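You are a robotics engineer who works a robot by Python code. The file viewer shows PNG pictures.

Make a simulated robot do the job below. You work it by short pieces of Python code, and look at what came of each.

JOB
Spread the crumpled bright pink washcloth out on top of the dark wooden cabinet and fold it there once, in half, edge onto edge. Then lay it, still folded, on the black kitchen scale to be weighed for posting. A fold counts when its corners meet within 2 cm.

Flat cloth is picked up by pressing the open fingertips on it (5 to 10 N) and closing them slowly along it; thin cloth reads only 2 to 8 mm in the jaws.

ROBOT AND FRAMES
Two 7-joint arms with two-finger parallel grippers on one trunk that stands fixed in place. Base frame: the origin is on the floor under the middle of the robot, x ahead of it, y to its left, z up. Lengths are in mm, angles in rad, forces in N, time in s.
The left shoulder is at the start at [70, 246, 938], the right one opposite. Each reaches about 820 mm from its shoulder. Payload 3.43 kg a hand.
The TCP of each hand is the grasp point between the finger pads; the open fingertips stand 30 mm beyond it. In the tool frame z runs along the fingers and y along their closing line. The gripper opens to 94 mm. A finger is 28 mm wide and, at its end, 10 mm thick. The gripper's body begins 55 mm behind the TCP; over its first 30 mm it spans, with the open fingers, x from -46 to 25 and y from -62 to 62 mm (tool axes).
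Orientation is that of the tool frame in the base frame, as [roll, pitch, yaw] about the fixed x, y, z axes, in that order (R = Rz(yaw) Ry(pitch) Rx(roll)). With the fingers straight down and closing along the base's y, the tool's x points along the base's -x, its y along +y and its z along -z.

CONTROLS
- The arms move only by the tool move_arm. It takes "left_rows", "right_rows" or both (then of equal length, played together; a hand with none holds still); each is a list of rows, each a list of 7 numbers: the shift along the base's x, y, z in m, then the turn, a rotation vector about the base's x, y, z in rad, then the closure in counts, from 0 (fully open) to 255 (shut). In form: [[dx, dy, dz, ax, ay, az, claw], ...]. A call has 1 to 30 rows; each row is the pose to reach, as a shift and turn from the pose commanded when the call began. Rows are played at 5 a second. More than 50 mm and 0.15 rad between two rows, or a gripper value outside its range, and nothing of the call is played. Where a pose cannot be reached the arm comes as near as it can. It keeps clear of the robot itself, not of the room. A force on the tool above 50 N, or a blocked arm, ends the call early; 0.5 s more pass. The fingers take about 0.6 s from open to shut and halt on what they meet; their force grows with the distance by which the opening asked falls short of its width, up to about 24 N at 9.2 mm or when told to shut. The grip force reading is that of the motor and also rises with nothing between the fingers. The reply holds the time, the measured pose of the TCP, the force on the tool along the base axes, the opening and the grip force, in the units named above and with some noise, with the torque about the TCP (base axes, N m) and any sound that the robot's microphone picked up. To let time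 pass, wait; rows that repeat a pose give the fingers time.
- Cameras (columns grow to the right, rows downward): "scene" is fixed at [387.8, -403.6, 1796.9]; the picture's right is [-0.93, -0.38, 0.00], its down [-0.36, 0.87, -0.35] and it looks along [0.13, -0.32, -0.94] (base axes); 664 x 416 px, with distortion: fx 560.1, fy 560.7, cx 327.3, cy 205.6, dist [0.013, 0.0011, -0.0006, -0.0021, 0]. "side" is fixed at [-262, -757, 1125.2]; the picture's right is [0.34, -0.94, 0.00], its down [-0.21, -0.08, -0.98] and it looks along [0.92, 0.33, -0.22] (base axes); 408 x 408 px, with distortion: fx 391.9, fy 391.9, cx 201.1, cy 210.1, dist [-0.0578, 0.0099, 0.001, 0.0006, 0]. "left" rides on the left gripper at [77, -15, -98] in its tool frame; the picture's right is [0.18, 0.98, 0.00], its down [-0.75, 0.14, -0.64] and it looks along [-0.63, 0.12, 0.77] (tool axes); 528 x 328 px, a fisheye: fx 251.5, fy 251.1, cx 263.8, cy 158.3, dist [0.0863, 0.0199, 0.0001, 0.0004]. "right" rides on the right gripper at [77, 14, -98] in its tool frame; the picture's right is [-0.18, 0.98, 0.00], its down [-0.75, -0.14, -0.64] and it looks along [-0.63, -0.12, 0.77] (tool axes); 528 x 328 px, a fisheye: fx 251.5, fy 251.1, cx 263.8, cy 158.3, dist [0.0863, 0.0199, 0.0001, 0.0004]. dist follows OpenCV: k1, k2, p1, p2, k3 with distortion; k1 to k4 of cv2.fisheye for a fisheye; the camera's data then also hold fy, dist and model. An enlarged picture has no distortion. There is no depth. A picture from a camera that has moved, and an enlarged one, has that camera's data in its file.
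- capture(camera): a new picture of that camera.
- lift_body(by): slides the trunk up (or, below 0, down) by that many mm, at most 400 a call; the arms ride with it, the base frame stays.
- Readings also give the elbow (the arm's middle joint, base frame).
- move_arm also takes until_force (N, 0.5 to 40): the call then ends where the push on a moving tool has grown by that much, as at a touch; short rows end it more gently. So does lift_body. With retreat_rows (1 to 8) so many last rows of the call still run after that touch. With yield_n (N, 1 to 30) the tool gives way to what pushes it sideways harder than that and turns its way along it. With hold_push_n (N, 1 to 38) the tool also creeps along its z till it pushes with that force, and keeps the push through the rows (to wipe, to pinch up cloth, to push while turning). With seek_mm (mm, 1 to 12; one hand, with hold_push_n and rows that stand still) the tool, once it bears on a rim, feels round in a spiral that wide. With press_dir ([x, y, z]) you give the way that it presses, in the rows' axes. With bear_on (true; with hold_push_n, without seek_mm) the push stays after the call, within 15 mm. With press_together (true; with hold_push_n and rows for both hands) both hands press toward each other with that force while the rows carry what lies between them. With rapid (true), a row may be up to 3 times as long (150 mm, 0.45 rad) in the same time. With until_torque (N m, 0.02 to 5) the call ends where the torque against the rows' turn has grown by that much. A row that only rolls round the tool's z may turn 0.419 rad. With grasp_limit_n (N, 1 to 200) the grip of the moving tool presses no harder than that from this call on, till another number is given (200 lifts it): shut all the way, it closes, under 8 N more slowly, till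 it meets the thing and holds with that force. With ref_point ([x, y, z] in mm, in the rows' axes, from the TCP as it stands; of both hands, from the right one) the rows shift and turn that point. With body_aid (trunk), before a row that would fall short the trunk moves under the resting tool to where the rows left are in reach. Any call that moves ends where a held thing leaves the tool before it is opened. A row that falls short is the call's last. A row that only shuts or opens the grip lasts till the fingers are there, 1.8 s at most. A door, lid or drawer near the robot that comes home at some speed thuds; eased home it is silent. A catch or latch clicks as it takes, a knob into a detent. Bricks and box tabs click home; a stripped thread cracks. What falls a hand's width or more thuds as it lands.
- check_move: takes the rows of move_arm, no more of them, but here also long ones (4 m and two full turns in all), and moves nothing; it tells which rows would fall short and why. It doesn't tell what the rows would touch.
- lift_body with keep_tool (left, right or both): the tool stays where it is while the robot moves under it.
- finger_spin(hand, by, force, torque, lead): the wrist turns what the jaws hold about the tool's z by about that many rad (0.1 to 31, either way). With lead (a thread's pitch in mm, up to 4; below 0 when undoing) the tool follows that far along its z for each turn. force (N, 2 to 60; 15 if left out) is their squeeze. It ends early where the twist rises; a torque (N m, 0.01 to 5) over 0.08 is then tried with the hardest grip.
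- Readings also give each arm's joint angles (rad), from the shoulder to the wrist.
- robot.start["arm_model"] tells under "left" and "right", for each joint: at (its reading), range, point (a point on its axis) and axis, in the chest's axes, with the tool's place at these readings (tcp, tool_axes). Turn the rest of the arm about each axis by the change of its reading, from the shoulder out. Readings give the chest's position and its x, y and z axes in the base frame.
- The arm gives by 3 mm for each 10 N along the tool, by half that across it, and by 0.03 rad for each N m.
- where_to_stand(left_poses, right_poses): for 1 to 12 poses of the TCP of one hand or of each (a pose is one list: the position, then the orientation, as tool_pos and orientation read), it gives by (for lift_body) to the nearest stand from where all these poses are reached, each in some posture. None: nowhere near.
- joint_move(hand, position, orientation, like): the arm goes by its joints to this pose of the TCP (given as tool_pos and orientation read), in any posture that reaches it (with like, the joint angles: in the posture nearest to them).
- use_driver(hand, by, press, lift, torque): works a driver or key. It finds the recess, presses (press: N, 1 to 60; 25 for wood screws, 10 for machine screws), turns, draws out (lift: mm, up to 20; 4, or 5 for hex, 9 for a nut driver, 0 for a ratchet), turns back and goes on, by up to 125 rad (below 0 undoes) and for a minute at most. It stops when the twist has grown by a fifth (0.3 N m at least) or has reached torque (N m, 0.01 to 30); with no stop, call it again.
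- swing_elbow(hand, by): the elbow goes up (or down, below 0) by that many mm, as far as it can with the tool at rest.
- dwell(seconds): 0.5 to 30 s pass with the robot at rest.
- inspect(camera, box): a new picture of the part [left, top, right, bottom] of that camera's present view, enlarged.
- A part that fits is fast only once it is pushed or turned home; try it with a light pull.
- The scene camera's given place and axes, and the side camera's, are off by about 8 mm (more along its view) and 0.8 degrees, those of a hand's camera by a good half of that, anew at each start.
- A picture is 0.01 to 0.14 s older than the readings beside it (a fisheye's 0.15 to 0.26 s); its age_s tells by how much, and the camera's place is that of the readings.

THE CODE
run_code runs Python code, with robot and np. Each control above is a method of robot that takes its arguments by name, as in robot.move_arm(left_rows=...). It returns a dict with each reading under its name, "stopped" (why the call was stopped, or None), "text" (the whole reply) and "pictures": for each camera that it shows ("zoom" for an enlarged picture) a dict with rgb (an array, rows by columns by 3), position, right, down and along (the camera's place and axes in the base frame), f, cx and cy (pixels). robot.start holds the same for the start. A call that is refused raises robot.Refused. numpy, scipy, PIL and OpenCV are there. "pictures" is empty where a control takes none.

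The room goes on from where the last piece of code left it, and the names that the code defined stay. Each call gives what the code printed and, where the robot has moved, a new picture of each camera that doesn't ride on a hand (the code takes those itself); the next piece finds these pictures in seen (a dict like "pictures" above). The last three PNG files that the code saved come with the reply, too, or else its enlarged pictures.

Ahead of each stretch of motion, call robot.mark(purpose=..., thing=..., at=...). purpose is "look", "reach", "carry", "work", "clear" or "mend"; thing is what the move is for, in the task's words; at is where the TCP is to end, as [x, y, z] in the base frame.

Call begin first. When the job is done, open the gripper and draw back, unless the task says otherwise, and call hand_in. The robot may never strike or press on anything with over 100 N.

Request:
begin()

```text
The code runs in /workdir/runs/start0.
time: 0.0
left_tool_pos: [480.4, -92.3, 1002.8]
left_orientation: [-3.141, 0.0, -3.139]
left_force: [0.1, -0.4, 0.0]
left_torque: [0.0, 0.04, 0.01]
left_grip_width: 93.7
left_gripper_force: 0.0
left_joint angles: [2.283, -0.129, 1.299, 0.918, 1.597, 2.154, -2.875]
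left_elbow: [290.8, 178.7, 1114.2]
right_tool_pos: [368.3, -414.5, 980.8]
right_orientation: [3.14, 0.0, 3.141]
right_force: [-0.5, -0.6, 0.6]
right_torque: [0.01, 0.02, 0.0]
right_grip_width: 94.1
right_gripper_force: 0.1
right_joint angles: [2.969, -0.361, -0.778, 1.906, 0.876, -1.648, -0.353]
right_elbow: [140.4, -163.1, 1208.5]
trunk travel left (down, up): [-518.0, 322.0]
chest position: [0.6, -6.7, 939.9]
chest axes: [[1.0, 0.0004, 0.0], [-0.0004, 1.0, 0.0068], [0.0, -0.0068, 1.0]]
at 0 s; pictures: scene, side
```

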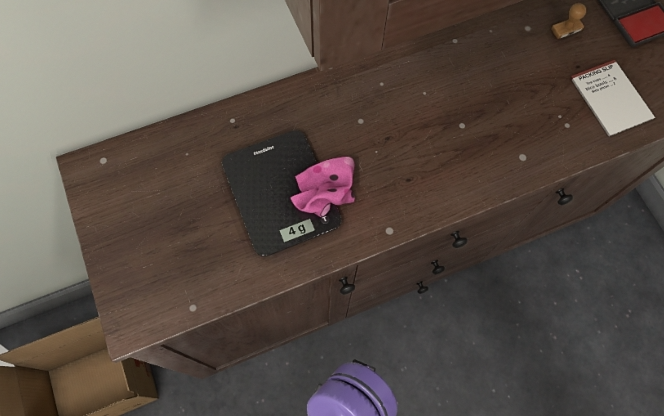

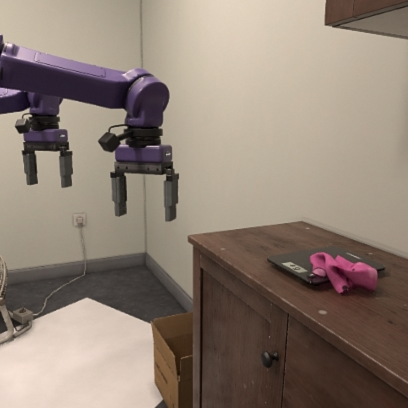

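```python
import numpy as np, cv2, json
from PIL import Image
print(robot.start.keys())
for k,v in robot.start.items():
    if k not in('pictures','text'): print(k,v)
for c,p in robot.start['pictures'].items():
    print(c,{k:v for k,v in p.items() if k!='rgb'})
r=robot.inspect(camera='scene',box=[200,110,400,270]); Image.fromarray(r['pictures']['zoom']['rgb']).save('z1.png')
print({k:v for k,v in r['pictures']['zoom'].items() if k!='rgb'}, r['pictures']['zoom']['rgb'].shape)
r2=robot.inspect(camera='side',box=[250,210,408,330]); Image.fromarray(r2['pictures']['zoom']['rgb']).save('z2.png')
rr=robot.capture(camera='right'); Image.fromarray(rr['pictures']['right']['rgb']).save('z3.png')
print({k:v for k,v in rr['pictures']['right'].items() if k!='rgb'})
```

```text
dict_keys(['stopped', 'text', 'time', 'left_tool_pos', 'left_orientation', 'left_force', 'left_torque', 'left_grip_width', 'left_gripper_force', 'left_joint angles', 'left_elbow', 'right_tool_pos', 'right_orientation', 'right_force', 'right_torque', 'right_grip_width', 'right_gripper_force', 'right_joint angles', 'right_elbow', 'trunk travel left (down, up)', 'chest position', 'chest axes', 'pictures', 'arm_model'])
stopped None
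time 0.0
left_tool_pos [480.4, -92.3, 1002.8]
left_orientation [-3.141, 0.0, -3.139]
left_force [0.1, -0.4, 0.0]
left_torque [0.0, 0.04, 0.01]
left_grip_width 93.7
left_gripper_force 0.0
left_joint angles [2.283, -0.129, 1.299, 0.918, 1.597, 2.154, -2.875]
left_elbow [290.8, 178.7, 1114.2]
right_tool_pos [368.3, -414.5, 980.8]
right_orientation [3.14, 0.0, 3.141]
right_force [-0.5, -0.6, 0.6]
right_torque [0.01, 0.02, 0.0]
right_grip_width 94.1
right_gripper_force 0.1
right_joint angles [2.969, -0.361, -0.778, 1.906, 0.876, -1.648, -0.353]
right_elbow [140.4, -163.1, 1208.5]
trunk travel left (down, up) [-518.0, 322.0]
chest position [0.6, -6.7, 939.9]
chest axes [[1.0, 0.0004, 0.0], [-0.0004, 1.0, 0.0068], [0.0, -0.0068, 1.0]]
arm_model {'left': {'at': [2.28219, -0.12846, 1.29852, 0.91769, 1.59663, 2.15409, -2.87456], 'range': [[-1.15192, 2.96706], [-0.40143, 2.56563], [-2.56563, 2.56563], [0.03491, 2.51327], [-2.86234, 2.86234], [-2.86234, 2.86234], [-3.00197, 3.00197]], 'point': [[70.0, 183.4, -1.9], [70.0, 252.6, -2.4], [135.3, 241.9, 53.9], [290.0, 188.5, 177.1], [362.1, 113.4, 215.9], [480.7, -76.6, 255.4], [480.7, -77.3, 200.4]], 'axis': [[0.0, -1.0, 0.0068], [-0.6529, 0.0051, 0.7575], [-0.7512, 0.1236, -0.6483], [0.6549, 0.2619, -0.7089], [-0.5217, 0.8353, -0.1734], [0.2269, 0.8421, 0.4893], [0.0004, 0.0129, 0.9999]], 'slides': [False, False, False, False, False, False, False], 'tcp': [480.6, -79.0, 65.4], 'tool_axes': [[-1.0, -0.0022, 0.0004], [-0.0022, 0.9999, -0.0129], [-0.0004, -0.0129, -0.9999]]}, 'right': {'at': [2.96793, -0.36111, -0.77859, 1.90555, 0.87616, -1.64794, -0.35203], 'range': [[-1.15192, 2.96706], [-0.40143, 2.56563], [-2.56563, 2.56563], [0.03491, 2.51327], [-2.86234, 2.86234], [-2.86234, 2.86234], [-3.00197, 3.00197]], 'point': [[70.0, -170.7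, 0.5], [70.0, -239.9, 0.9], [84.1, -208.7, 80.8], [138.9, -155.3, 270.8], [220.2, -230.5, 278.1], [368.0, -398.4, 236.5], [368.0, -399.1, 181.5]], 'axis': [[0.0, -1.0, 0.0068], [0.985, -0.0012, -0.1728], [0.1616, 0.3596, 0.919], [0.6482, 0.6635, -0.3736], [0.6497, -0.7378, -0.1831], [-0.2986, -0.8193, -0.4895], [-0.0004, -0.013, -0.9999]], 'slides': [False, False, False, False, False, False, False], 'tcp': [367.9, -400.8, 46.5], 'tool_axes': [[-1.0, -0.0002, 0.0004], [-0.0002, 0.9999, -0.013], [-0.0004, -0.013, -0.9999]]}}
scene {'position': array([ 387.8, -403.6, 1796.9]), 'right': array([-0.925 , -0.3799,  0.    ]), 'down': array([-0.356 ,  0.8667, -0.3495]), 'along': array([ 0.1328, -0.3233, -0.9369]), 'f': 560.1, 'cx': 327.3, 'cy': 205.6, 'fy': 560.7, 'dist': array([ 0.013 ,  0.0011, -0.0006, -0.0021,  0.    ]), 'model': 'radial', 'age_s': 0.027}
right {'position': array([ 292. , -398.1, 1078.5]), 'right': array([0.1841, 0.9829, 0.    ]), 'down': array([ 0.7532, -0.1411,  0.6424]), 'along': array([ 0.6314, -0.1183, -0.7663]), 'f': 251.5, 'cx': 263.8, 'cy': 158.3, 'fy': 251.1, 'dist': array([0.0863, 0.0199, 0.0001, 0.0004]), 'model': 'fisheye', 'age_s': 0.174}
left {'position': array([ 403. , -107.9, 1101.3]), 'right': array([-0.1873,  0.9823,  0.0026]), 'down': array([0.7525, 0.1419, 0.6432]), 'along': array([ 0.6314,  0.1224, -0.7657]), 'f': 251.5, 'cx': 263.8, 'cy': 158.3, 'fy': 251.1, 'dist': array([0.0863, 0.0199, 0.0001, 0.0004]), 'model': 'fisheye', 'age_s': 0.243}
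side {'position': array([-262. , -757. , 1125.2]), 'right': array([ 0.3411, -0.94  ,  0.    ]), 'down': array([-0.2074, -0.0753, -0.9754]), 'along': array([ 0.9168,  0.3327, -0.2207]), 'f': 391.9, 'cx': 201.1, 'cy': 210.1, 'fy': 391.9, 'dist': array([-0.0578,  0.0099,  0.001 ,  0.0006,  0.    ]), 'model': 'radial', 'age_s': 0.034}
{'position': array([ 387.8, -403.6, 1796.9]), 'right': array([-0.925 , -0.3799,  0.    ]), 'down': array([-0.356 ,  0.8667, -0.3495]), 'along': array([ 0.1328, -0.3233, -0.9369]), 'f': 1454.3, 'cx': 402.4, 'cy': 247.9, 'age_s': 0.027} (415, 664, 3)
{'position': array([ 292. , -398.1, 1078.5]), 'right': array([0.1841, 0.9829, 0.    ]), 'down': array([ 0.7532, -0.1411,  0.6424]), 'along': array([ 0.6314, -0.1183, -0.7663]), 'f': 251.5, 'cx': 263.8, 'cy': 158.3, 'fy': 251.1, 'dist': array([0.0863, 0.0199, 0.0001, 0.0004]), 'model': 'fisheye', 'age_s': 0.174}
at 0 s; pictures: z1.png, z2.png, z3.png
```

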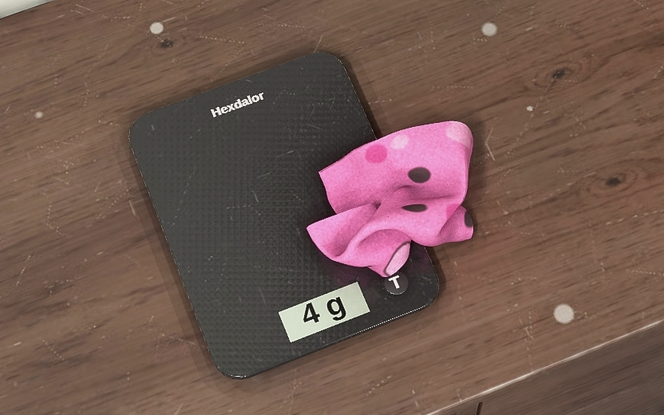

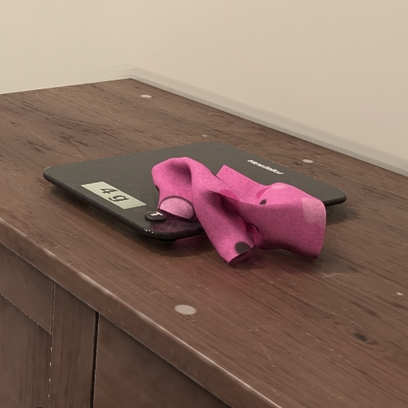

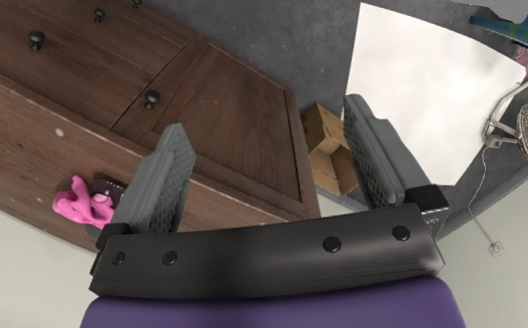

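```python
from scipy.spatial.transform import Rotation as Rot
def ray(p,u,v):
    fx=p['f']; fy=p.get('fy',fx)
    K=np.array([[fx,0,p['cx']],[0,fy,p['cy']],[0,0,1.]])
    pt=np.array([[[u,v]]],float)
    m=p.get('model')
    if m=='fisheye': x,y=cv2.fisheye.undistortPoints(pt,K,np.array(p['dist'],float))[0,0]
    elif m=='radial': x,y=cv2.undistortPoints(pt,K,np.array(p['dist'],float))[0,0]
    else: x,y=(u-p['cx'])/fx,(v-p['cy'])/fy
    d=x*np.array(p['right'])+y*np.array(p['down'])+np.array(p['along'])
    return np.array(p['position'],float),d/np.linalg.norm(d)
def onz(p,u,v,z):
    o,d=ray(p,u,v); return o+d*(z-o[2])/d[2]
def tri(*obs):
    A=np.zeros((3,3));b=np.zeros(3);rs=[]
    for p,u,v in obs:
        o,d=ray(p,u,v);M=np.eye(3)-np.outer(d,d);A+=M;b+=M@o;rs.append((o,M))
    x=np.linalg.solve(A,b)
    return x.round(1),[round(float(np.linalg.norm(M@(x-o))),1) for o,M in rs]
def proj(p,X):
    X=np.atleast_2d(np.array(X,float))-np.array(p['position'])
    c=np.stack([X@np.array(p['right']),X@np.array(p['down']),X@np.array(p['along'])],1)
    fx=p['f']; fy=p.get('fy',fx)
    K=np.array([[fx,0,p['cx']],[0,fy,p['cy']],[0,0,1.]])
    m=p.get('model')
    if m=='fisheye': uv=cv2.fisheye.projectPoints(c[None],np.zeros(3),np.zeros(3),K,np.array(p['dist'],float))[0][0]
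    elif m=='radial': uv=cv2.projectPoints(c,np.zeros(3),np.zeros(3),K,np.array(p['dist'],float))[0][:,0]
    else: uv=np.stack([c[:,0]/c[:,2]*fx+p['cx'],c[:,1]/c[:,2]*fy+p['cy']],1)
    return uv
S=robot.start['pictures']['scene'];D=robot.start['pictures']['side']
Z1=r['pictures']['zoom'];Z2=r2['pictures']['zoom'];RC=rr['pictures']['right']
print('front left',tri((S,108,358),(D,188,237)))
print('back left',tri((S,57,156),(D,302,221)))
print('spot',tri((Z1,563,313),(Z2,185,309)), tri((Z1,563,313),(Z2,185,309),(RC,59,132)))
print('T',tri((Z1,396,282),(Z2,156,216)))
print('disp',tri((Z1,325,311),(Z2,114,194)))
print('spot2',tri((S,103,160),(Z2,146,96)))
print('spot3',tri((Z1,156,28),(Z2,308,161)))
print('knob',tri((S,347,286),(D,268,359)),tri((S,347,286),(RC,152,99)))
for n,b in enumerate([[280,145,370,230]]):
    q=robot.inspect(camera='scene',box=b); Image.fromarray(q['pictures']['zoom']['rgb']).save('z1.png'); ZC=q['pictures']['zoom']
q=robot.inspect(camera='side',box=[305,240,385,305]); Image.fromarray(q['pictures']['zoom']['rgb']).resize((816,816),Image.BICUBIC).save('z2.png'); ZD=q['pictures']['zoom']
Image.fromarray(robot.start['pictures']['left']['rgb']).resize((1056,656),Image.BICUBIC).save('z3.png')
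```

```text
front left (array([ 773. , -343.2,  791.8]), [2.9, 2.9])
back left (array([1057. , -642. ,  798.3]), [1.0, 1.0])
spot (array([ 403. , -744.7,  798.8]), [1.0, 1.0]) (array([ 406. , -744.6,  799.2]), [2.9, 2.2, 3.9])
T (array([ 520.7, -714.7,  818.2]), [0.9, 0.9])
disp (array([ 559. , -676.2,  818. ]), [0.3, 0.3])
spot2 (array([ 970.2, -668.5,  798.3]), [1.1, 1.1])
spot3 (array([ 776. , -843.8,  797. ]), [0.8, 0.8])
knob (array([ 444. , -646.9,  657.6]), [1.9, 1.9]) (array([ 446.8, -644.3,  666.4]), [3.7, 3.7])
at 0 s; pictures: z1.png, z2.png, z3.png
```

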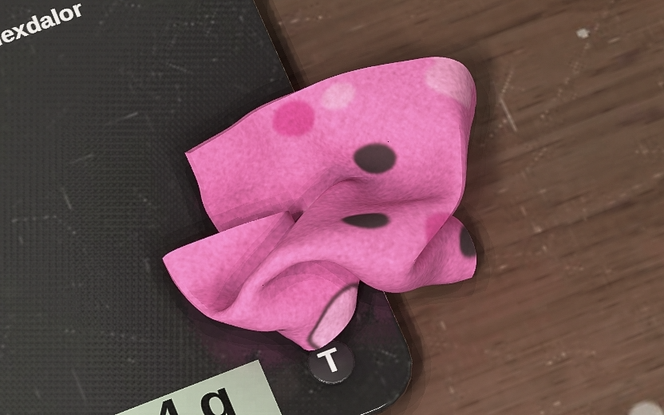

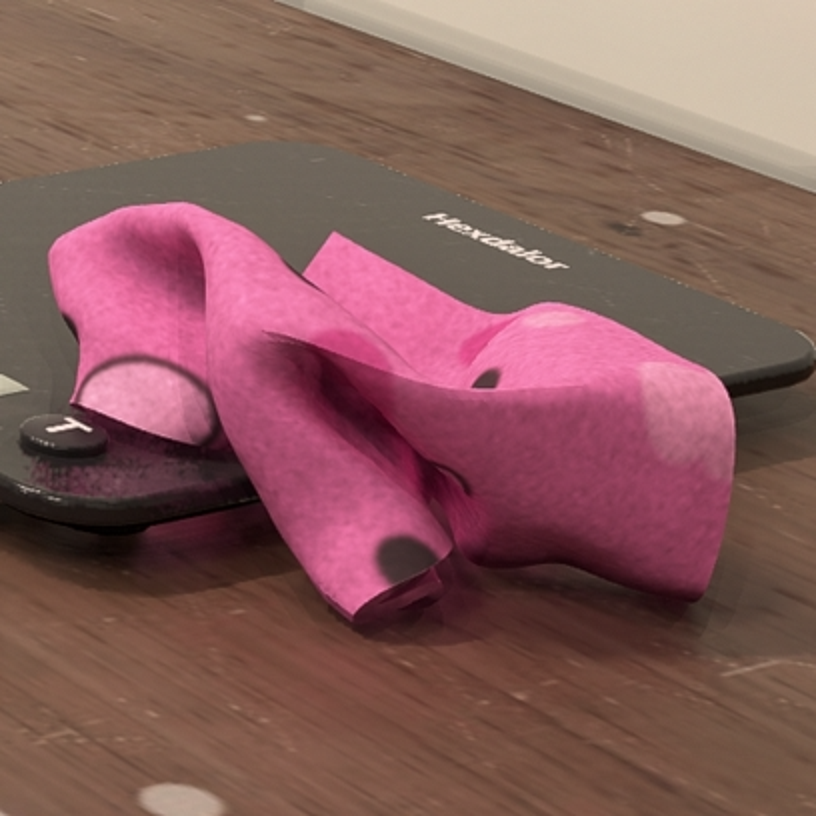

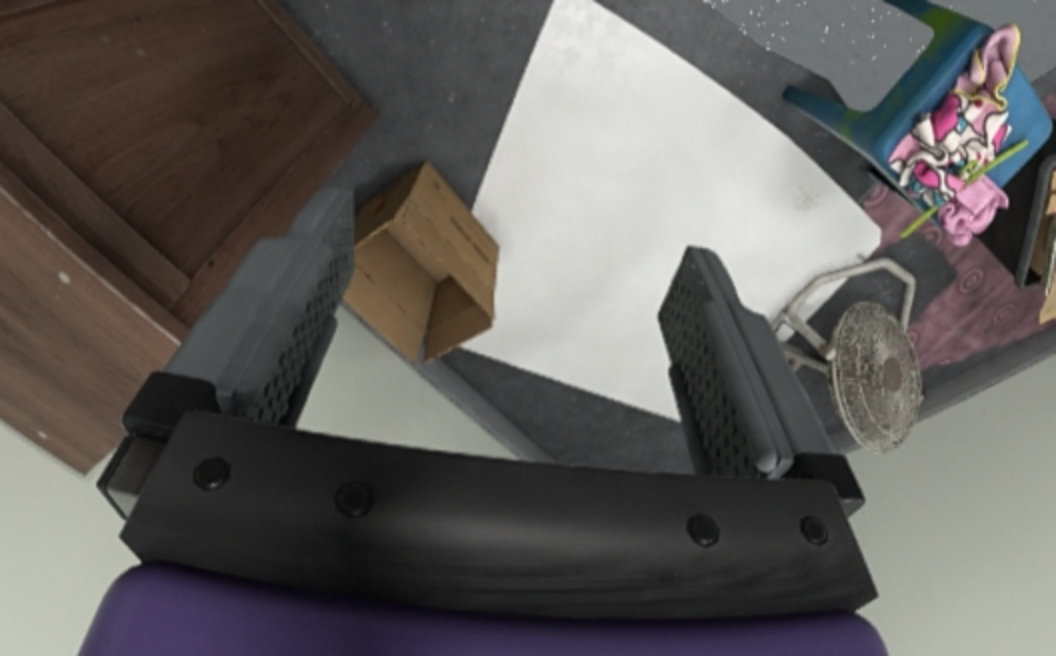

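```python
def ortho(p,z,x0,x1,y0,y1,s=1.0,grid=50):
    # picture: right = -x ; down = +y (like the scene camera)
    W=int((x1-x0)*s);H=int((y1-y0)*s)
    xs=x1-np.arange(W)/s; ys=y0+np.arange(H)/s
    X,Y=np.meshgrid(xs,ys)
    uv=proj(p,np.stack([X.ravel(),Y.ravel(),np.full(X.size,z)],1)).reshape(H,W,2).astype(np.float32)
    im=cv2.remap(p['rgb'],uv[...,0],uv[...,1],cv2.INTER_CUBIC)
    im=np.ascontiguousarray(im)
    if grid:
        ov=im.copy()
        for x in range(int(np.ceil(x0/grid))*grid,int(x1),grid):
            u=int((x1-x)*s); cv2.line(ov,(u,0),(u,H),(255,255,0),1); cv2.putText(im,str(x),(u+2,10),0,0.35,(255,255,0),1);cv2.putText(ov,str(x),(u+2,10),0,0.35,(255,255,0),1)
        for y in range(int(np.ceil(y0/grid))*grid,int(y1),grid):
            v=int((y-y0)*s); cv2.line(ov,(0,v),(W,v),(255,255,0),1); cv2.putText(im,str(y),(2,v-2),0,0.35,(255,255,0),1);cv2.putText(ov,str(y),(2,v-2),0,0.35,(255,255,0),1)
        im=cv2.addWeighted(im,0.7,ov,0.3,0)
    return im
Image.fromarray(ortho(S,798,-200,1100,-1400,-300,0.9,100)).save('z1.png')
for n,(u,v) in dict(fl=(108,358),fr=(663,140),bl=(57,156),bm=(318,68),slip1=(572,76),slip2=(609,135),stamp=(553,35)).items(): print(n,onz(S,u,v,798).round())
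for n,(u,v) in dict(a=(125,115),b=(338,46),c=(447,305),d=(226,386)).items(): print('scale',n,onz(Z1,u,v,817).round())
print('wallcab', tri((S,318,68),(D,326,25)))
q=robot.inspect(camera='side',box=[280,0,408,128]); Image.fromarray(q['pictures']['zoom']['rgb']).save('z2.png')
q=robot.inspect(camera='scene',box=[260,0,480,130]); Image.fromarray(q['pictures']['zoom']['rgb']).save('z3.png')
```

```text
fl [ 772. -346.  798.]
fr [  -35. -1130.   798.]
bl [1058. -643.  798.]
bm [  664. -1025.   798.]
slip1 [  167. -1207.   798.]
slip2 [   66. -1101.   798.]
stamp [  230. -1292.   798.]
scale a [ 758. -761.  817.]
scale b [ 634. -874.  817.]
scale c [ 481. -714.  817.]
scale d [ 601. -600.  817.]
wallcab (array([ 525.3, -712.7, 1299.4]), [0.3, 0.3])
at 0 s; pictures: z1.png, z2.png, z3.png
```

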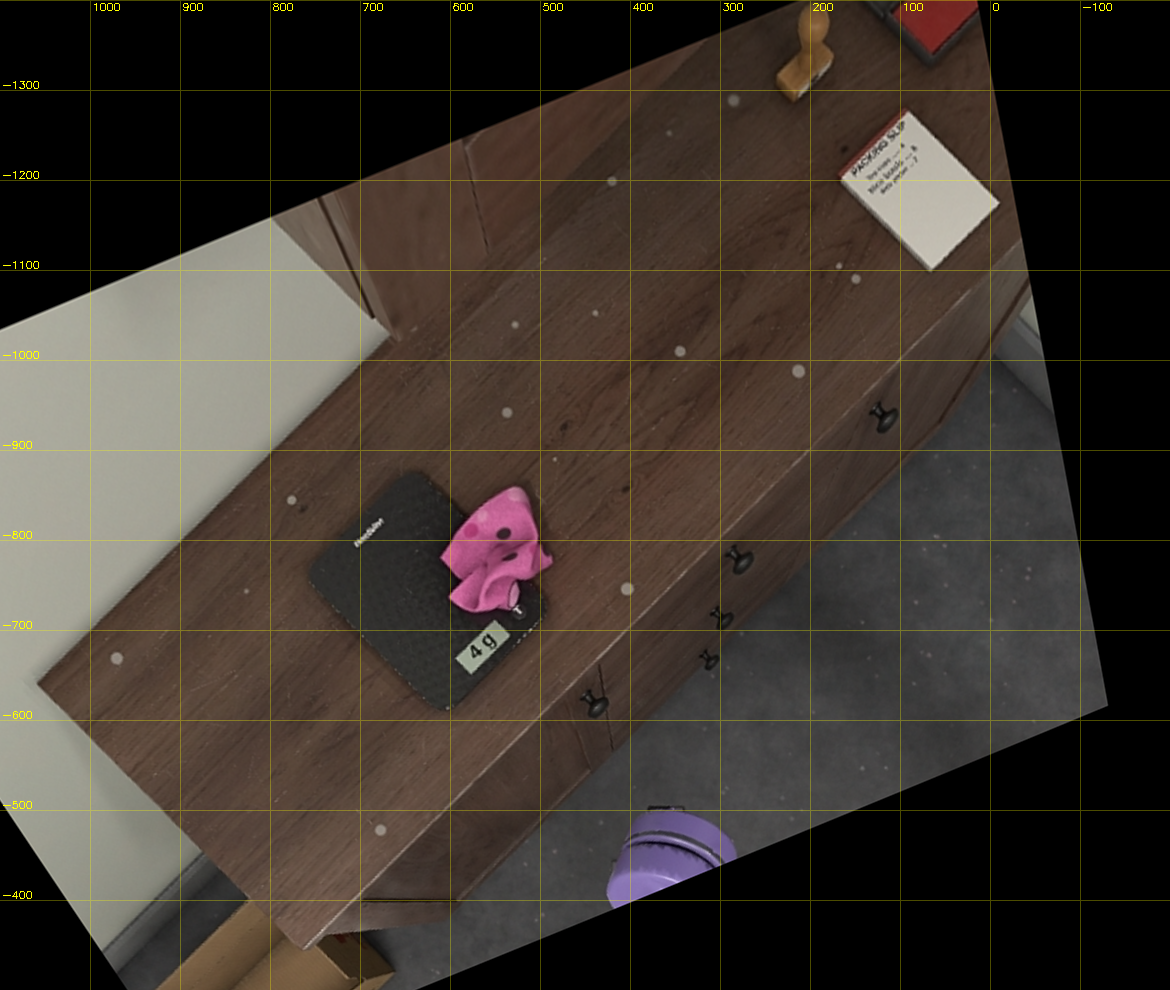

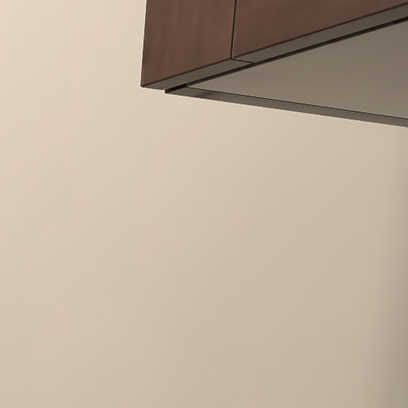

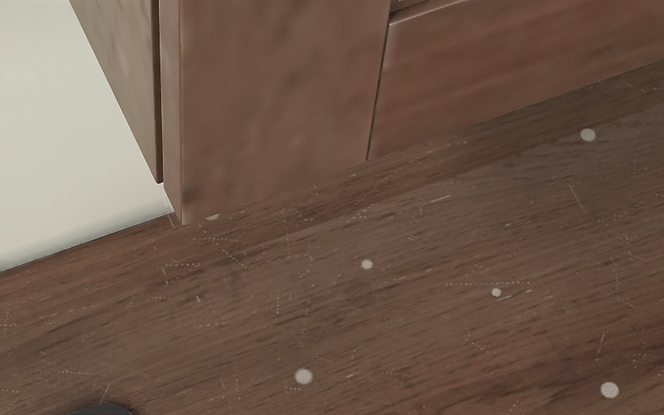

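```python
O=np.array([772,-346.]); 
ea=np.array([-35+0.,-1130])-O; ea/=np.linalg.norm(ea); eb=np.array([-ea[1],ea[0]]); print(ea,eb)
EA=np.r_[ea,0];EB=np.r_[eb,0];EZ=np.array([0,0,1.])
def cab(X): X=np.array(X,float); return np.array([(X[:2]-O)@ea,(X[:2]-O)@eb,X[2]]).round(1)
def base(a,b,z): return np.r_[O+a*ea+b*eb,z]
print('shoulder',cab([70.6,-246.6,939]))
for n,(u,v,u2,v2) in dict(C1=(187,153,335,233),C3=(308,350,72,402),C4=(472,278,355,620),dot=(375,158,487,379),pale=(337,96,550,318),pale2=(448,78,685,420),dot2=(468,243,405,560)).items():
    X,e=tri((ZC,u,v),(ZD,u2/2,v2/2)); print(n,X,e,cab(X))
AM=robot.start['arm_model']
def fk(q,hand='right',chest=None,allp=False):
    m=AM[hand]; Rm=np.eye(3); t=np.zeros(3); pts=[]
    for i in range(7):
        ax=np.array(m['axis'][i]);p=np.array(m['point'][i])
        pts.append(Rm@p+t)
        Ri=Rot.from_rotvec(ax/np.linalg.norm(ax)*(q[i]-m['at'][i])).as_matrix()
        t=Rm@(p-Ri@p)+t; Rm=Rm@Ri
    P=Rm@np.array(m['tcp'])+t; Rt=Rm@np.array(m['tool_axes']).T
    C=np.array(robot.start['chest axes']).T; c=np.array(robot.start['chest position']) if chest is None else np.array(chest)
    if allp: return C@P+c,C@Rt,np.array([C@p+c for p in pts])
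    return C@P+c,C@Rt
print(fk(robot.start['right_joint angles']))
def Rtool(az,tilt,roll=0):
    # az: direction (deg) of lean in cabinet frame from +b toward +a ; tilt from straight down ; roll 0 = camera on the upper side
    h=np.cos(np.radians(az))*EB+np.sin(np.radians(az))*EA
    t=np.radians(tilt); z=np.sin(t)*h-np.cos(t)*EZ; x=np.cos(t)*h+np.sin(t)*EZ; y=np.cross(z,x)
    return np.stack([x,y,z],1)@Rot.from_rotvec([0,0,np.radians(roll)]).as_matrix()
def rpy(R): return Rot.from_matrix(R).as_euler('xyz')
for (a,b,z,az,t) in [(490,190,840,0,45),(490,190,840,0,35),(600,200,825,10,50),(600,200,825,10,60),(700,200,825,20,60),(700,110,825,20,45),(383,174,850,0,40),(383,260,850,0,75)]:
    for roll in (0,180):
        w=robot.where_to_stand(right_poses=[list(base(a,b,z))+list(rpy(Rtool(az,t,roll)))])
        W=base(a,b,z)-190*Rtool(az,t)[:,2]
        print(a,b,z,az,t,roll,round(np.linalg.norm(W[:2]-[70.6,-246.6])),w['text'][:150])
```

```text
[-0.717254   -0.69681181] [ 0.69681181 -0.717254  ]
shoulder [ 433.8 -560.   939. ]
C1 [ 600.  -763.7  841.4] [0.6, 0.6] [414.4 179.7 841.4]
C3 [ 529.9 -714.5  821.6] [0.4, 0.4] [430.4  95.6 821.6]
C4 [ 485.2 -772.3  801.6] [0.6, 0.6] [502.8 105.9 801.6]
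dot [ 534.3 -792.9  835.2] [0.8, 0.8] [481.9 154.9 835.2]
pale [ 556.  -806.3  842.8] [0.9, 0.9] [475.7 179.6 842.8]
pale2 [ 520.1 -830.8  837.9] [1.7, 1.7] [518.5 172.2 837.9]
dot2 [ 490.8 -780.7  813. ] [0.8, 0.8] [504.6 115.8 813. ]
(array([ 368.56658612, -407.51036581,  983.75871025]), array([[-9.99998197e-01, -1.98620266e-03,  2.50914669e-06],
       [-1.99145613e-03,  9.99988979e-01, -5.79175415e-03],
       [ 9.10469513e-06, -5.79182150e-03, -9.99990932e-01]]))
490 190 840 0 45 0 618 by: None
490 190 840 0 45 180 618 by: None
490 190 840 0 35 0 644 by: None
490 190 840 0 35 180 644 by: None
600 200 825 10 50 0 633 by: None
600 200 825 10 50 180 633 by: None
600 200 825 10 60 0 614 by: None
600 200 825 10 60 180 614 by: None
700 200 825 20 60 0 641 by: None
700 200 825 20 60 180 641 by: None
700 110 825 20 45 0 587 by: 0.0
700 110 825 20 45 180 587 by: 0.0
383 174 850 0 40 0 614 by: None
383 174 850 0 40 180 614 by: None
383 260 850 0 75 0 639 by: None
383 260 850 0 75 180 639 by: None
at 0 s; pictures: scene, side
```

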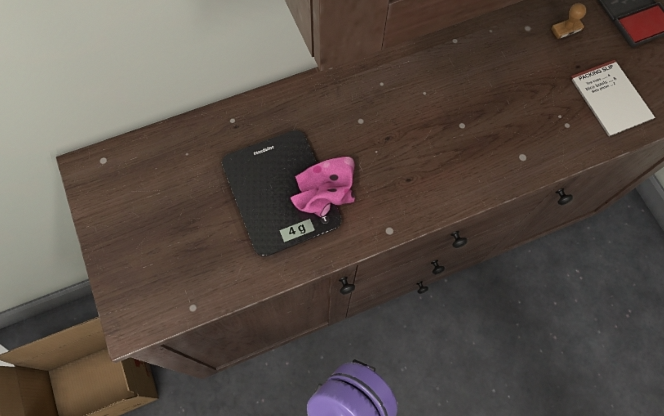

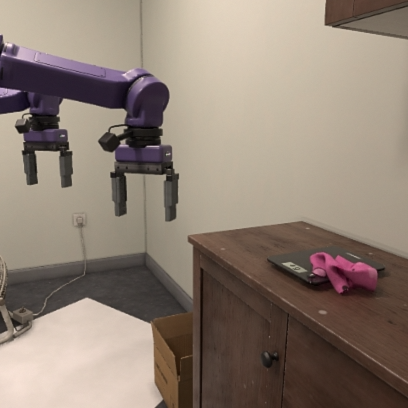

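```python
def ok(a,b,z,az,t,roll=0):
    w=robot.where_to_stand(right_poses=[list(base(a,b,z))+list(rpy(Rtool(az,t,roll)))])
    return w.get('by')
SH=np.array([70.6,-246.6,939])
for a in (250,430,600,700):
  for t in (0,30,45,60,75):
    lo,hi=-100,300
    for i in range(7):
        m=(lo+hi)/2; az=np.degrees(np.arctan2(a-434,m+560))
        by=ok(a,m,825,az,t)
        if by is None: hi=m
        else: lo=m;byl=by
    az=np.degrees(np.arctan2(a-434,lo+560)); W=base(a,lo,825)-190*Rtool(az,t)[:,2]
    print(a,t,round(lo),byl,round(np.linalg.norm(W[:2]-SH[:2])),round(W[2]))
```

```text
250 0 3 100.0 592 1015
250 30 100 0.0 590 990
250 45 144 0.0 593 959
250 60 175 0.0 593 920
250 75 194 -100.0 592 874
430 0 31 100.0 591 1015
430 30 125 0.0 590 990
430 45 169 0.0 594 959
430 60 197 0.0 592 920
430 75 216 -100.0 592 874
600 0 9 100.0 593 1015
600 30 106 0.0 592 990
600 45 147 0.0 592 959
600 60 178 0.0 592 920
600 75 197 0.0 591 874
700 0 -31 100.0 592 1015
700 30 72 0.0 591 990
700 45 116 0.0 592 959
700 60 150 0.0 594 920
700 75 169 -100.0 592 874
at 0 s; pictures: scene, side
```

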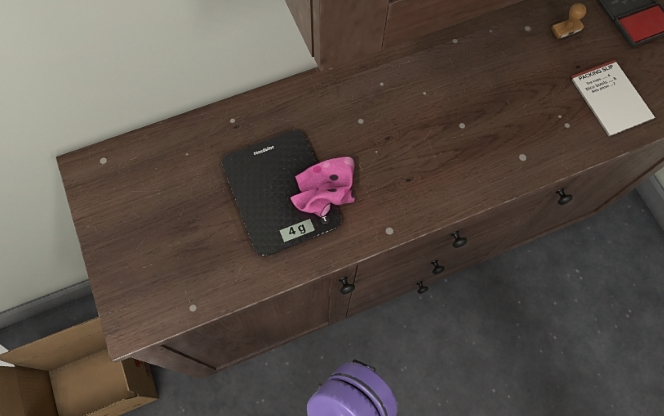

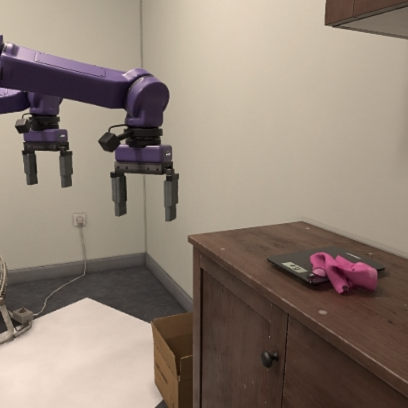

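```python
P0=np.array(robot.start['right_tool_pos']);R0=Rot.from_euler('xyz',robot.start['right_orientation']).as_matrix()
def row(P,R,c,Pf=None,Rf=None):
    Pf=P0 if Pf is None else Pf; Rf=R0 if Rf is None else Rf
    return list((np.array(P)-Pf)/1000)+list(Rot.from_matrix(R@Rf.T).as_rotvec())+[c]
print(cab(P0), R0.round(2))
for roll in (0,180):
  for (a,b,z,az,t) in [(490,120,900,0,45),(490,170,840,0,45),(490,190,840,0,45),(490,205,840,0,45),(600,200,825,10,60),(600,170,825,10,45)]:
    R=Rtool(az,t,roll)
    try:
        w=robot.check_move(right_rows=[row(base(490,60,950),R,0),row(base(a,b,z),R,0)])
        W=base(a,b,z)-190*R[:,2]
        print(roll,a,b,z,az,t,round(np.linalg.norm(W-SH)),w['text'])
    except robot.Refused as e: print('ref',e)
```

```text
[ 337.3 -232.2  980.8] [[-1.  0.  0.]
 [ 0.  1.  0.]
 [ 0.  0. -1.]]
0 490 120 900 0 45 557 every row is in reach
0 490 170 840 0 45 599 every row is in reach
0 490 190 840 0 45 619 every row is in reach
0 490 205 840 0 45 634 right hand would fall short: row 2 (row 2: joint 7 at its end (1 is at the shoulder); short by 7.0 mm and 0.0 rad; no clear posture reaches the last pose from here; with body_aid the robot looks for a place from which the rows are in reach)
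0 600 200 825 10 60 614 every row is in reach
0 600 170 825 10 45 615 every row is in reach
180 490 120 900 0 45 557 every row is in reach
180 490 170 840 0 45 599 every row is in reach
180 490 190 840 0 45 619 every row is in reach
180 490 205 840 0 45 634 right hand would fall short: row 2 (row 2: the arm is stretched; short by 8.0 mm and 0.0 rad; no clear posture reaches the last pose from here; with body_aid the robot looks for a place from which the rows are in reach)
180 600 200 825 10 60 614 every row is in reach
180 600 170 825 10 45 615 every row is in reach
at 0 s; pictures: scene, side
```

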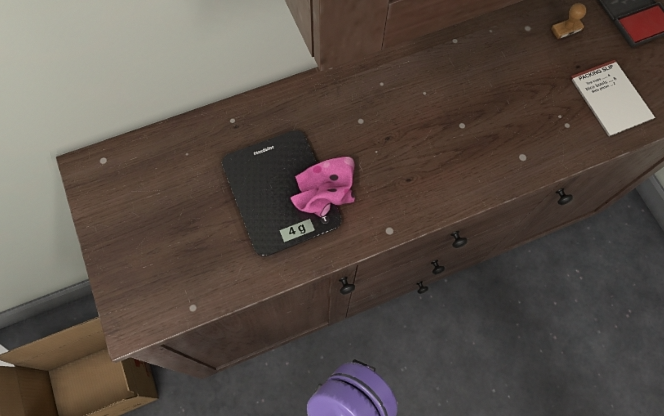

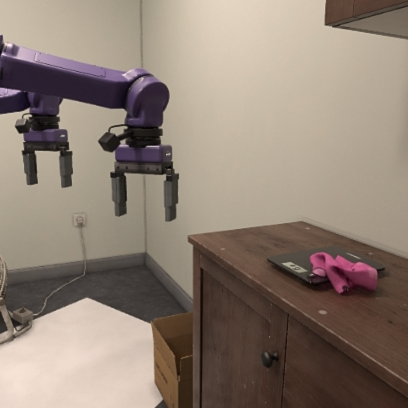

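```python
from scipy.optimize import least_squares
RNG=np.array(AM['right']['range'])
def ik(P,R,q0,w=0.02,bounds=True):
    q0=np.array(q0,float)
    def f(q):
        p,r=fk(q); return np.r_[(p-P)/100,Rot.from_matrix(r@R.T).as_rotvec(),w*(q-q0)*np.array([1,1,1,.1,.3,.3,.1])]
    lo,hi=(RNG[:,0],RNG[:,1]) if bounds else (np.r_[RNG[:4,0],[-6]*3],np.r_[RNG[:4,1],[6]*3])
    s=least_squares(f,np.clip(q0,lo+1e-3,hi-1e-3),bounds=(lo,hi)); p,r=fk(s.x)
    return s.x,np.linalg.norm(p-P)
q0=np.array(robot.start['right_joint angles'])
for qs in (q0,np.r_[q0[:4],-1.5,1.0,0]):
  print('--')
  for (a,b,z,az,t,roll) in [(490,60,950,0,45,0),(490,170,840,0,45,0),(600,200,825,10,60,0),(600,20,825,10,15,0),(600,20,825,10,45,0),(690,100,825,20,40,0),(300,170,850,-10,45,0),(600,0,810,0,70,90),(600,0,810,0,70,-90)]:
    q,e=ik(base(a,b,z),Rtool(az,t,roll),qs,bounds=False); _,_,pts=fk(q,allp=True)
    print((a,b,z,az,t,roll),q.round(2),round(e,1),'elbow',cab(pts[3]))
```

```text
--
(490, 60, 950, 0, 45, 0) [ 2.68  0.29 -0.97  1.44  0.8  -0.56 -3.56] 0.0 elbow [ 410.4 -388.4 1173.2]
(490, 170, 840, 0, 45, 0) [ 2.15  0.64 -0.79  0.79  0.87 -0.63 -3.42] 0.0 elbow [ 425.9 -287.3 1040.8]
(600, 200, 825, 10, 60, 0) [ 1.9   0.8  -0.89  0.6  -1.97  0.39 -0.8 ] 0.1 elbow [ 461.2 -273.3  981.8]
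(600, 20, 825, 10, 15, 0) [ 2.55  0.65 -0.99  1.14  0.57 -1.08 -3.1 ] 0.0 elbow [ 475.  -327.1 1108.9]
(600, 20, 825, 10, 45, 0) [ 2.66  0.48 -1.07  1.64  1.42 -0.3  -4.36] 0.0 elbow [ 452.1 -359.5 1149.5]
(690, 100, 825, 20, 40, 0) [ 2.29  0.79 -1.1   0.91 -2.53  0.68 -0.58] 0.0 elbow [ 482.4 -295.7 1051. ]
(300, 170, 850, -10, 45, 0) [ 1.99  0.4  -0.73  0.67  0.89 -0.7  -3.21] 0.0 elbow [ 347.9 -295.  1023.8]
(600, 0, 810, 0, 70, 90) [ 2.71  0.6  -1.11  1.87 -0.85  0.91 -1.34] 0.0 elbow [ 487.  -354.2 1138.1]
(600, 0, 810, 0, 70, -90) [ 2.61  0.55 -1.11  1.86  2.8  -0.97 -0.75] 0.0 elbow [ 463.5 -344.7 1132.9]
--
(490, 60, 950, 0, 45, 0) [ 2.62  0.26 -1.03  1.44 -2.48  0.61 -0.81] 0.0 elbow [ 394.  -385.  1168.4]
(490, 170, 840, 0, 45, 0) [ 2.11  0.61 -0.85  0.79 -2.47  0.65 -0.66] 0.0 elbow [ 417.9 -286.4 1037.2]
(600, 200, 825, 10, 60, 0) [ 1.95  0.84 -0.8   0.6  -2.15  0.35 -0.73] 0.1 elbow [ 468.8 -274.9  986.5]
(600, 20, 825, 10, 15, 0) [ 2.48  0.62 -1.05  1.13 -3.02  1.11 -0.62] 0.0 elbow [ 458.8 -321.7 1104.5]
(600, 20, 825, 10, 45, 0) [ 2.61  0.46 -1.08  1.64 -1.81  0.34 -1.4 ] 0.0 elbow [ 441.3 -356.  1146.7]
(690, 100, 825, 20, 40, 0) [ 2.39  0.82 -1.03  0.91 -2.76  0.63 -0.46] 0.0 elbow [ 498.4 -302.3 1058.2]
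(300, 170, 850, -10, 45, 0) [ 1.96  0.38 -0.8   0.67 -2.51  0.72 -0.47] 0.0 elbow [ 342.6 -295.7 1020.4]
(600, 0, 810, 0, 70, 90) [ 2.6   0.55 -1.11  1.87 -0.86  0.98 -1.25] 0.0 elbow [ 459.5 -343.2 1131.8]
(600, 0, 810, 0, 70, -90) [ 2.61  0.55 -1.11  1.87 -0.86  0.97  1.88] 0.0 elbow [ 463.6 -344.8 1132.9]
at 0 s; pictures: none, as the robot has not moved
```

```python
Pt=base(460,95,925);Rt=Rtool(0,48,0)
qB,e=ik(Pt,Rt,[2.4,0.2,-1.1,1.2,-2.1,0.7,-0.9]);print(qB.round(2),e)
for s in np.linspace(0,1,11):
    q=q0+(qB-q0)*s; p,R,pts=fk(q,allp=True)
    print(round(s,1),'tcp',cab(p),'wrist',cab(pts[5]),'elbow',cab(pts[3]),'cam',cab(p+R@[77,14,-98]))
for (a,b,z,az,t,roll) in [(414,180,845,0,48,0),(490,170,840,0,45,0),(600,200,825,10,60,0),(600,20,825,10,15,0),(600,20,825,10,30,0),(690,100,825,20,40,0),(300,170,850,-10,45,0),(500,100,825,5,30,0),(550,100,1080,5,45,0)]:
    q,e=ik(base(a,b,z),Rtool(az,t,roll),qB); _,_,pts=fk(q,allp=True)
    print((a,b,z,az,t,roll),q.round(2),round(e,1),'elbow',cab(pts[3]),cab(pts[5]))
```

```text
[ 2.37  0.22 -1.08  1.34 -2.12  0.64 -0.95] 0.0005632707842749851
0.0 tcp [ 332.2 -237.   983.8] wrist [ 331.5 -237.7 1173.8] elbow [ 326.9 -571.6 1209.7] cam [ 377.4 -301.  1081.7]
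0.1 tcp [ 377.4 -185.8  983.8] wrist [ 337.7 -214.9 1167.3] elbow [ 326.7 -547.9 1209.6] cam [ 403.2 -263.9 1078.4]
0.2 tcp [ 419.7 -133.7  994.3] wrist [ 345.5 -192.3 1159.2] elbow [ 326.8 -524.1 1207.6] cam [ 431.6 -224.  1080.5]
0.3 tcp [ 453.2  -82.1 1012.8] wrist [ 354.8 -170.1 1149.4] elbow [ 327.2 -500.4 1203.5] cam [ 458.6 -181.8 1088.6]
0.4 tcp [ 473.7  -32.4 1033.7] wrist [ 365.6 -148.6 1138.2] elbow [ 328.1 -477.  1197.5] cam [ 480.1 -138.  1101.1]
0.5 tcp [ 480.    13.4 1050.2] wrist [ 378.  -128.1 1125.7] elbow [ 329.6 -454.2 1189.6] cam [ 493.2  -93.6 1114.3]
0.6 tcp [ 474.2   52.9 1055.4] wrist [ 391.8 -108.7 1112.2] elbow [ 331.8 -432.1 1180. ] cam [ 496.8  -50.  1123.4]
0.7 tcp [ 461.9   83.2 1044.4] wrist [ 407.   -90.7 1097.8] elbow [ 334.8 -410.8 1168.8] cam [ 492.3   -9.1 1123.6]
0.8 tcp [ 450.8  101.7 1016.2] wrist [ 423.5  -74.2 1082.8] elbow [ 338.7 -390.7 1156.1] cam [ 483.4   26.8 1111.3]
0.9 tcp [448.3 106.  974. ] wrist [ 441.2  -59.3 1067.5] elbow [ 343.6 -371.8 1142.2] cam [ 475.5   55.1 1085.4]
1.0 tcp [460.  95. 925.] wrist [ 459.9  -46.2 1052.1] elbow [ 349.4 -354.3 1127.1] cam [ 474.    73.7 1047.8]
(414, 180, 845, 0, 48, 0) [ 1.97  0.44 -0.98  0.78 -2.25  0.64 -0.57] 0.0 elbow [ 364.  -289.6 1021.5] [413.9  38.7 972.1]
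(490, 170, 840, 0, 45, 0) [ 2.02  0.56 -1.    0.79 -2.23  0.73 -0.75] 0.0 elbow [ 401.4 -284.1 1026.3] [489.9  35.6 974.3]
(600, 200, 825, 10, 60, 0) [ 1.87  0.79 -0.95  0.6  -1.89  0.42 -0.82] 0.0 elbow [ 457.2 -272.5  978.3] [571.3  37.9 920. ]
(600, 20, 825, 10, 15, 0) [ 2.3   0.54 -1.19  1.13 -2.71  1.21 -0.8 ] 0.0 elbow [ 423.5 -308.8 1085.9] [ 591.4  -28.5 1008.5]
(600, 20, 825, 10, 30, 0) [ 2.36  0.42 -1.2   1.43 -2.31  0.82 -0.97] 0.0 elbow [ 400.  -327.3 1110.8] [583.4 -73.6 989.5]
(690, 100, 825, 20, 40, 0) [ 2.21  0.76 -1.16  0.91 -2.39  0.72 -0.65] 0.0 elbow [ 471.9 -291.1 1043.9] [648.1 -14.8 970.5]
(300, 170, 850, -10, 45, 0) [ 1.91  0.33 -0.96  0.66 -2.3   0.78 -0.55] 0.0 elbow [ 331.9 -297.  1011.2] [323.3  37.6 984.3]
(500, 100, 825, 5, 30, 0) [ 2.16  0.45 -1.05  1.05 -2.48  0.92 -0.67] 0.0 elbow [ 381.2 -302.7 1064.9] [491.7   5.3 989.5]
(550, 100, 1080, 5, 45, 0) [ 2.51  0.47 -1.26  0.75 -2.73  1.16 -0.66] 0.0 elbow [ 432.2 -341.6 1131.6] [ 538.2  -33.9 1214.3]
at 0 s; pictures: none, as the robot has not moved
```

```python
robot.mark(purpose='reach',thing='pink washcloth',at=[float(x) for x in Pt])
m=robot.joint_move(hand='right',position=[float(x) for x in Pt],orientation=[float(x) for x in rpy(Rt)],like=[float(x) for x in qB])
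print(m['text'])
H1=robot.capture(camera='right')['pictures']['right']
Image.fromarray(H1['rgb']).resize((1056,656),Image.BICUBIC).save('z1.png')
print(proj(H1,[base(414,180,841),base(430,96,821),base(503,106,801),base(525,180,838)]))
```

```text
time: 4.3
left_tool_pos: [480.4, -92.8, 1002.9]
left_orientation: [3.14, 0.0, -3.139]
left_force: [0.6, 0.2, -0.6]
left_torque: [-0.02, -0.01, -0.02]
left_grip_width: 93.7
left_gripper_force: 0.0
left_joint angles: [2.283, -0.129, 1.299, 0.916, 1.597, 2.155, -2.876]
left_elbow: [290.8, 178.7, 1114.2]
right_tool_pos: [507.6, -736.1, 925.5]
right_orientation: [3.141, -0.837, -0.803]
right_force: [0.7, -0.1, 0.3]
right_torque: [-0.03, -0.04, 0.02]
right_grip_width: 94.1
right_gripper_force: 0.0
right_joint angles: [2.37, 0.195, -1.091, 1.358, -2.117, 0.639, -0.937]
right_elbow: [275.4, -329.6, 1126.4]
trunk travel left (down, up): [-518.0, 322.0]
chest position: [0.7, -7.0, 939.8]
chest axes: [[1.0, 0.0, -0.0001], [0.0, 1.0, 0.0071], [0.0001, -0.0071, 1.0]]
[[215.08154717  83.81854771]
 [246.37938099 173.15848608]
 [322.03183784 154.20882257]
 [334.9923716   65.02130735]]
at 4 s; pictures: scene, side, z1.png
```

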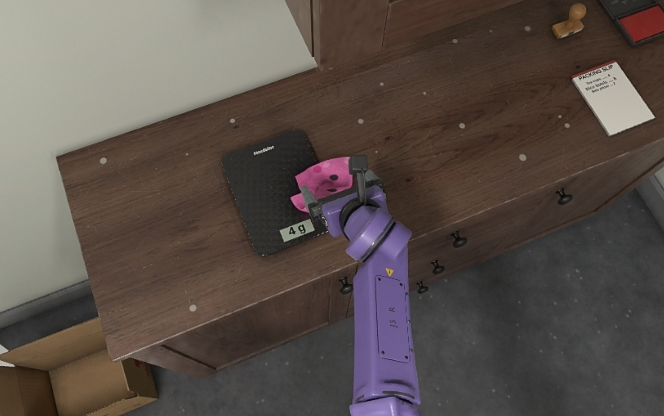

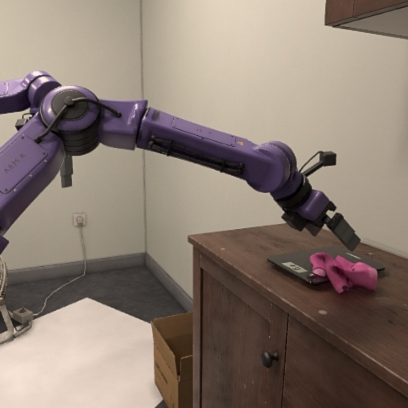

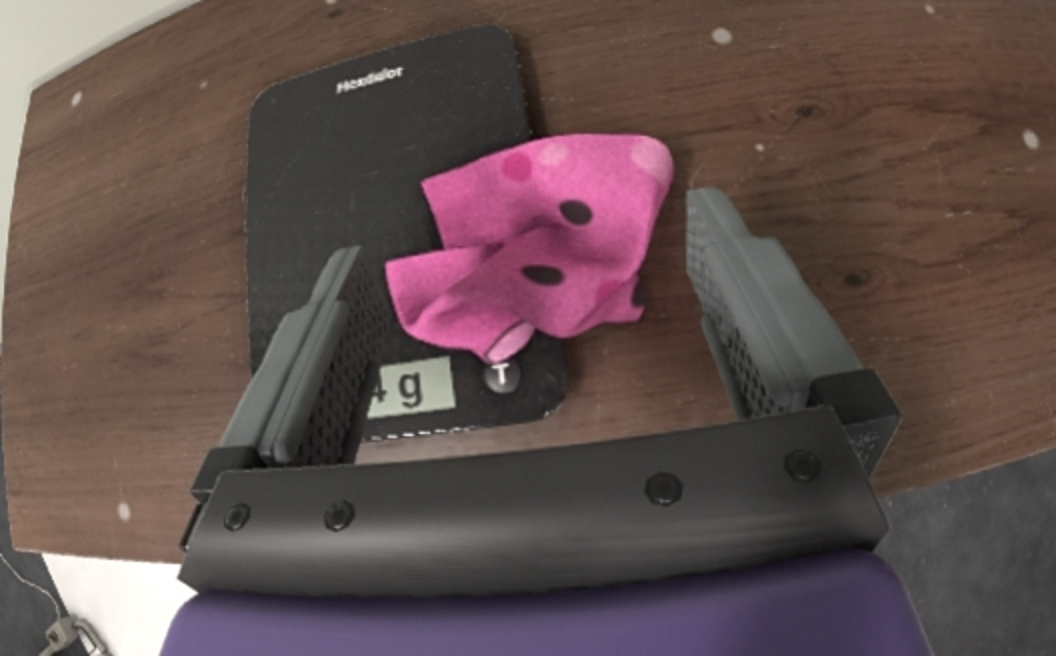

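```python
def zoom(cam,box,name=None,sc=1.5):
    p=robot.inspect(camera=cam,box=[int(x) for x in box])['pictures']['zoom']
    if name:
        im=Image.fromarray(p['rgb']); im.resize((int(im.width*sc),int(im.height*sc)),Image.BICUBIC).save(name)
    return p
HZ=zoom('right',[180,58,350,190],'z1.png',2)
HZ2=zoom('right',[185,110,285,185],'z2.png',2)
HZ3=zoom('right',[255,110,345,180],'z3.png',2)
```

```text
at 4 s; pictures: z1.png, z2.png, z3.png
```

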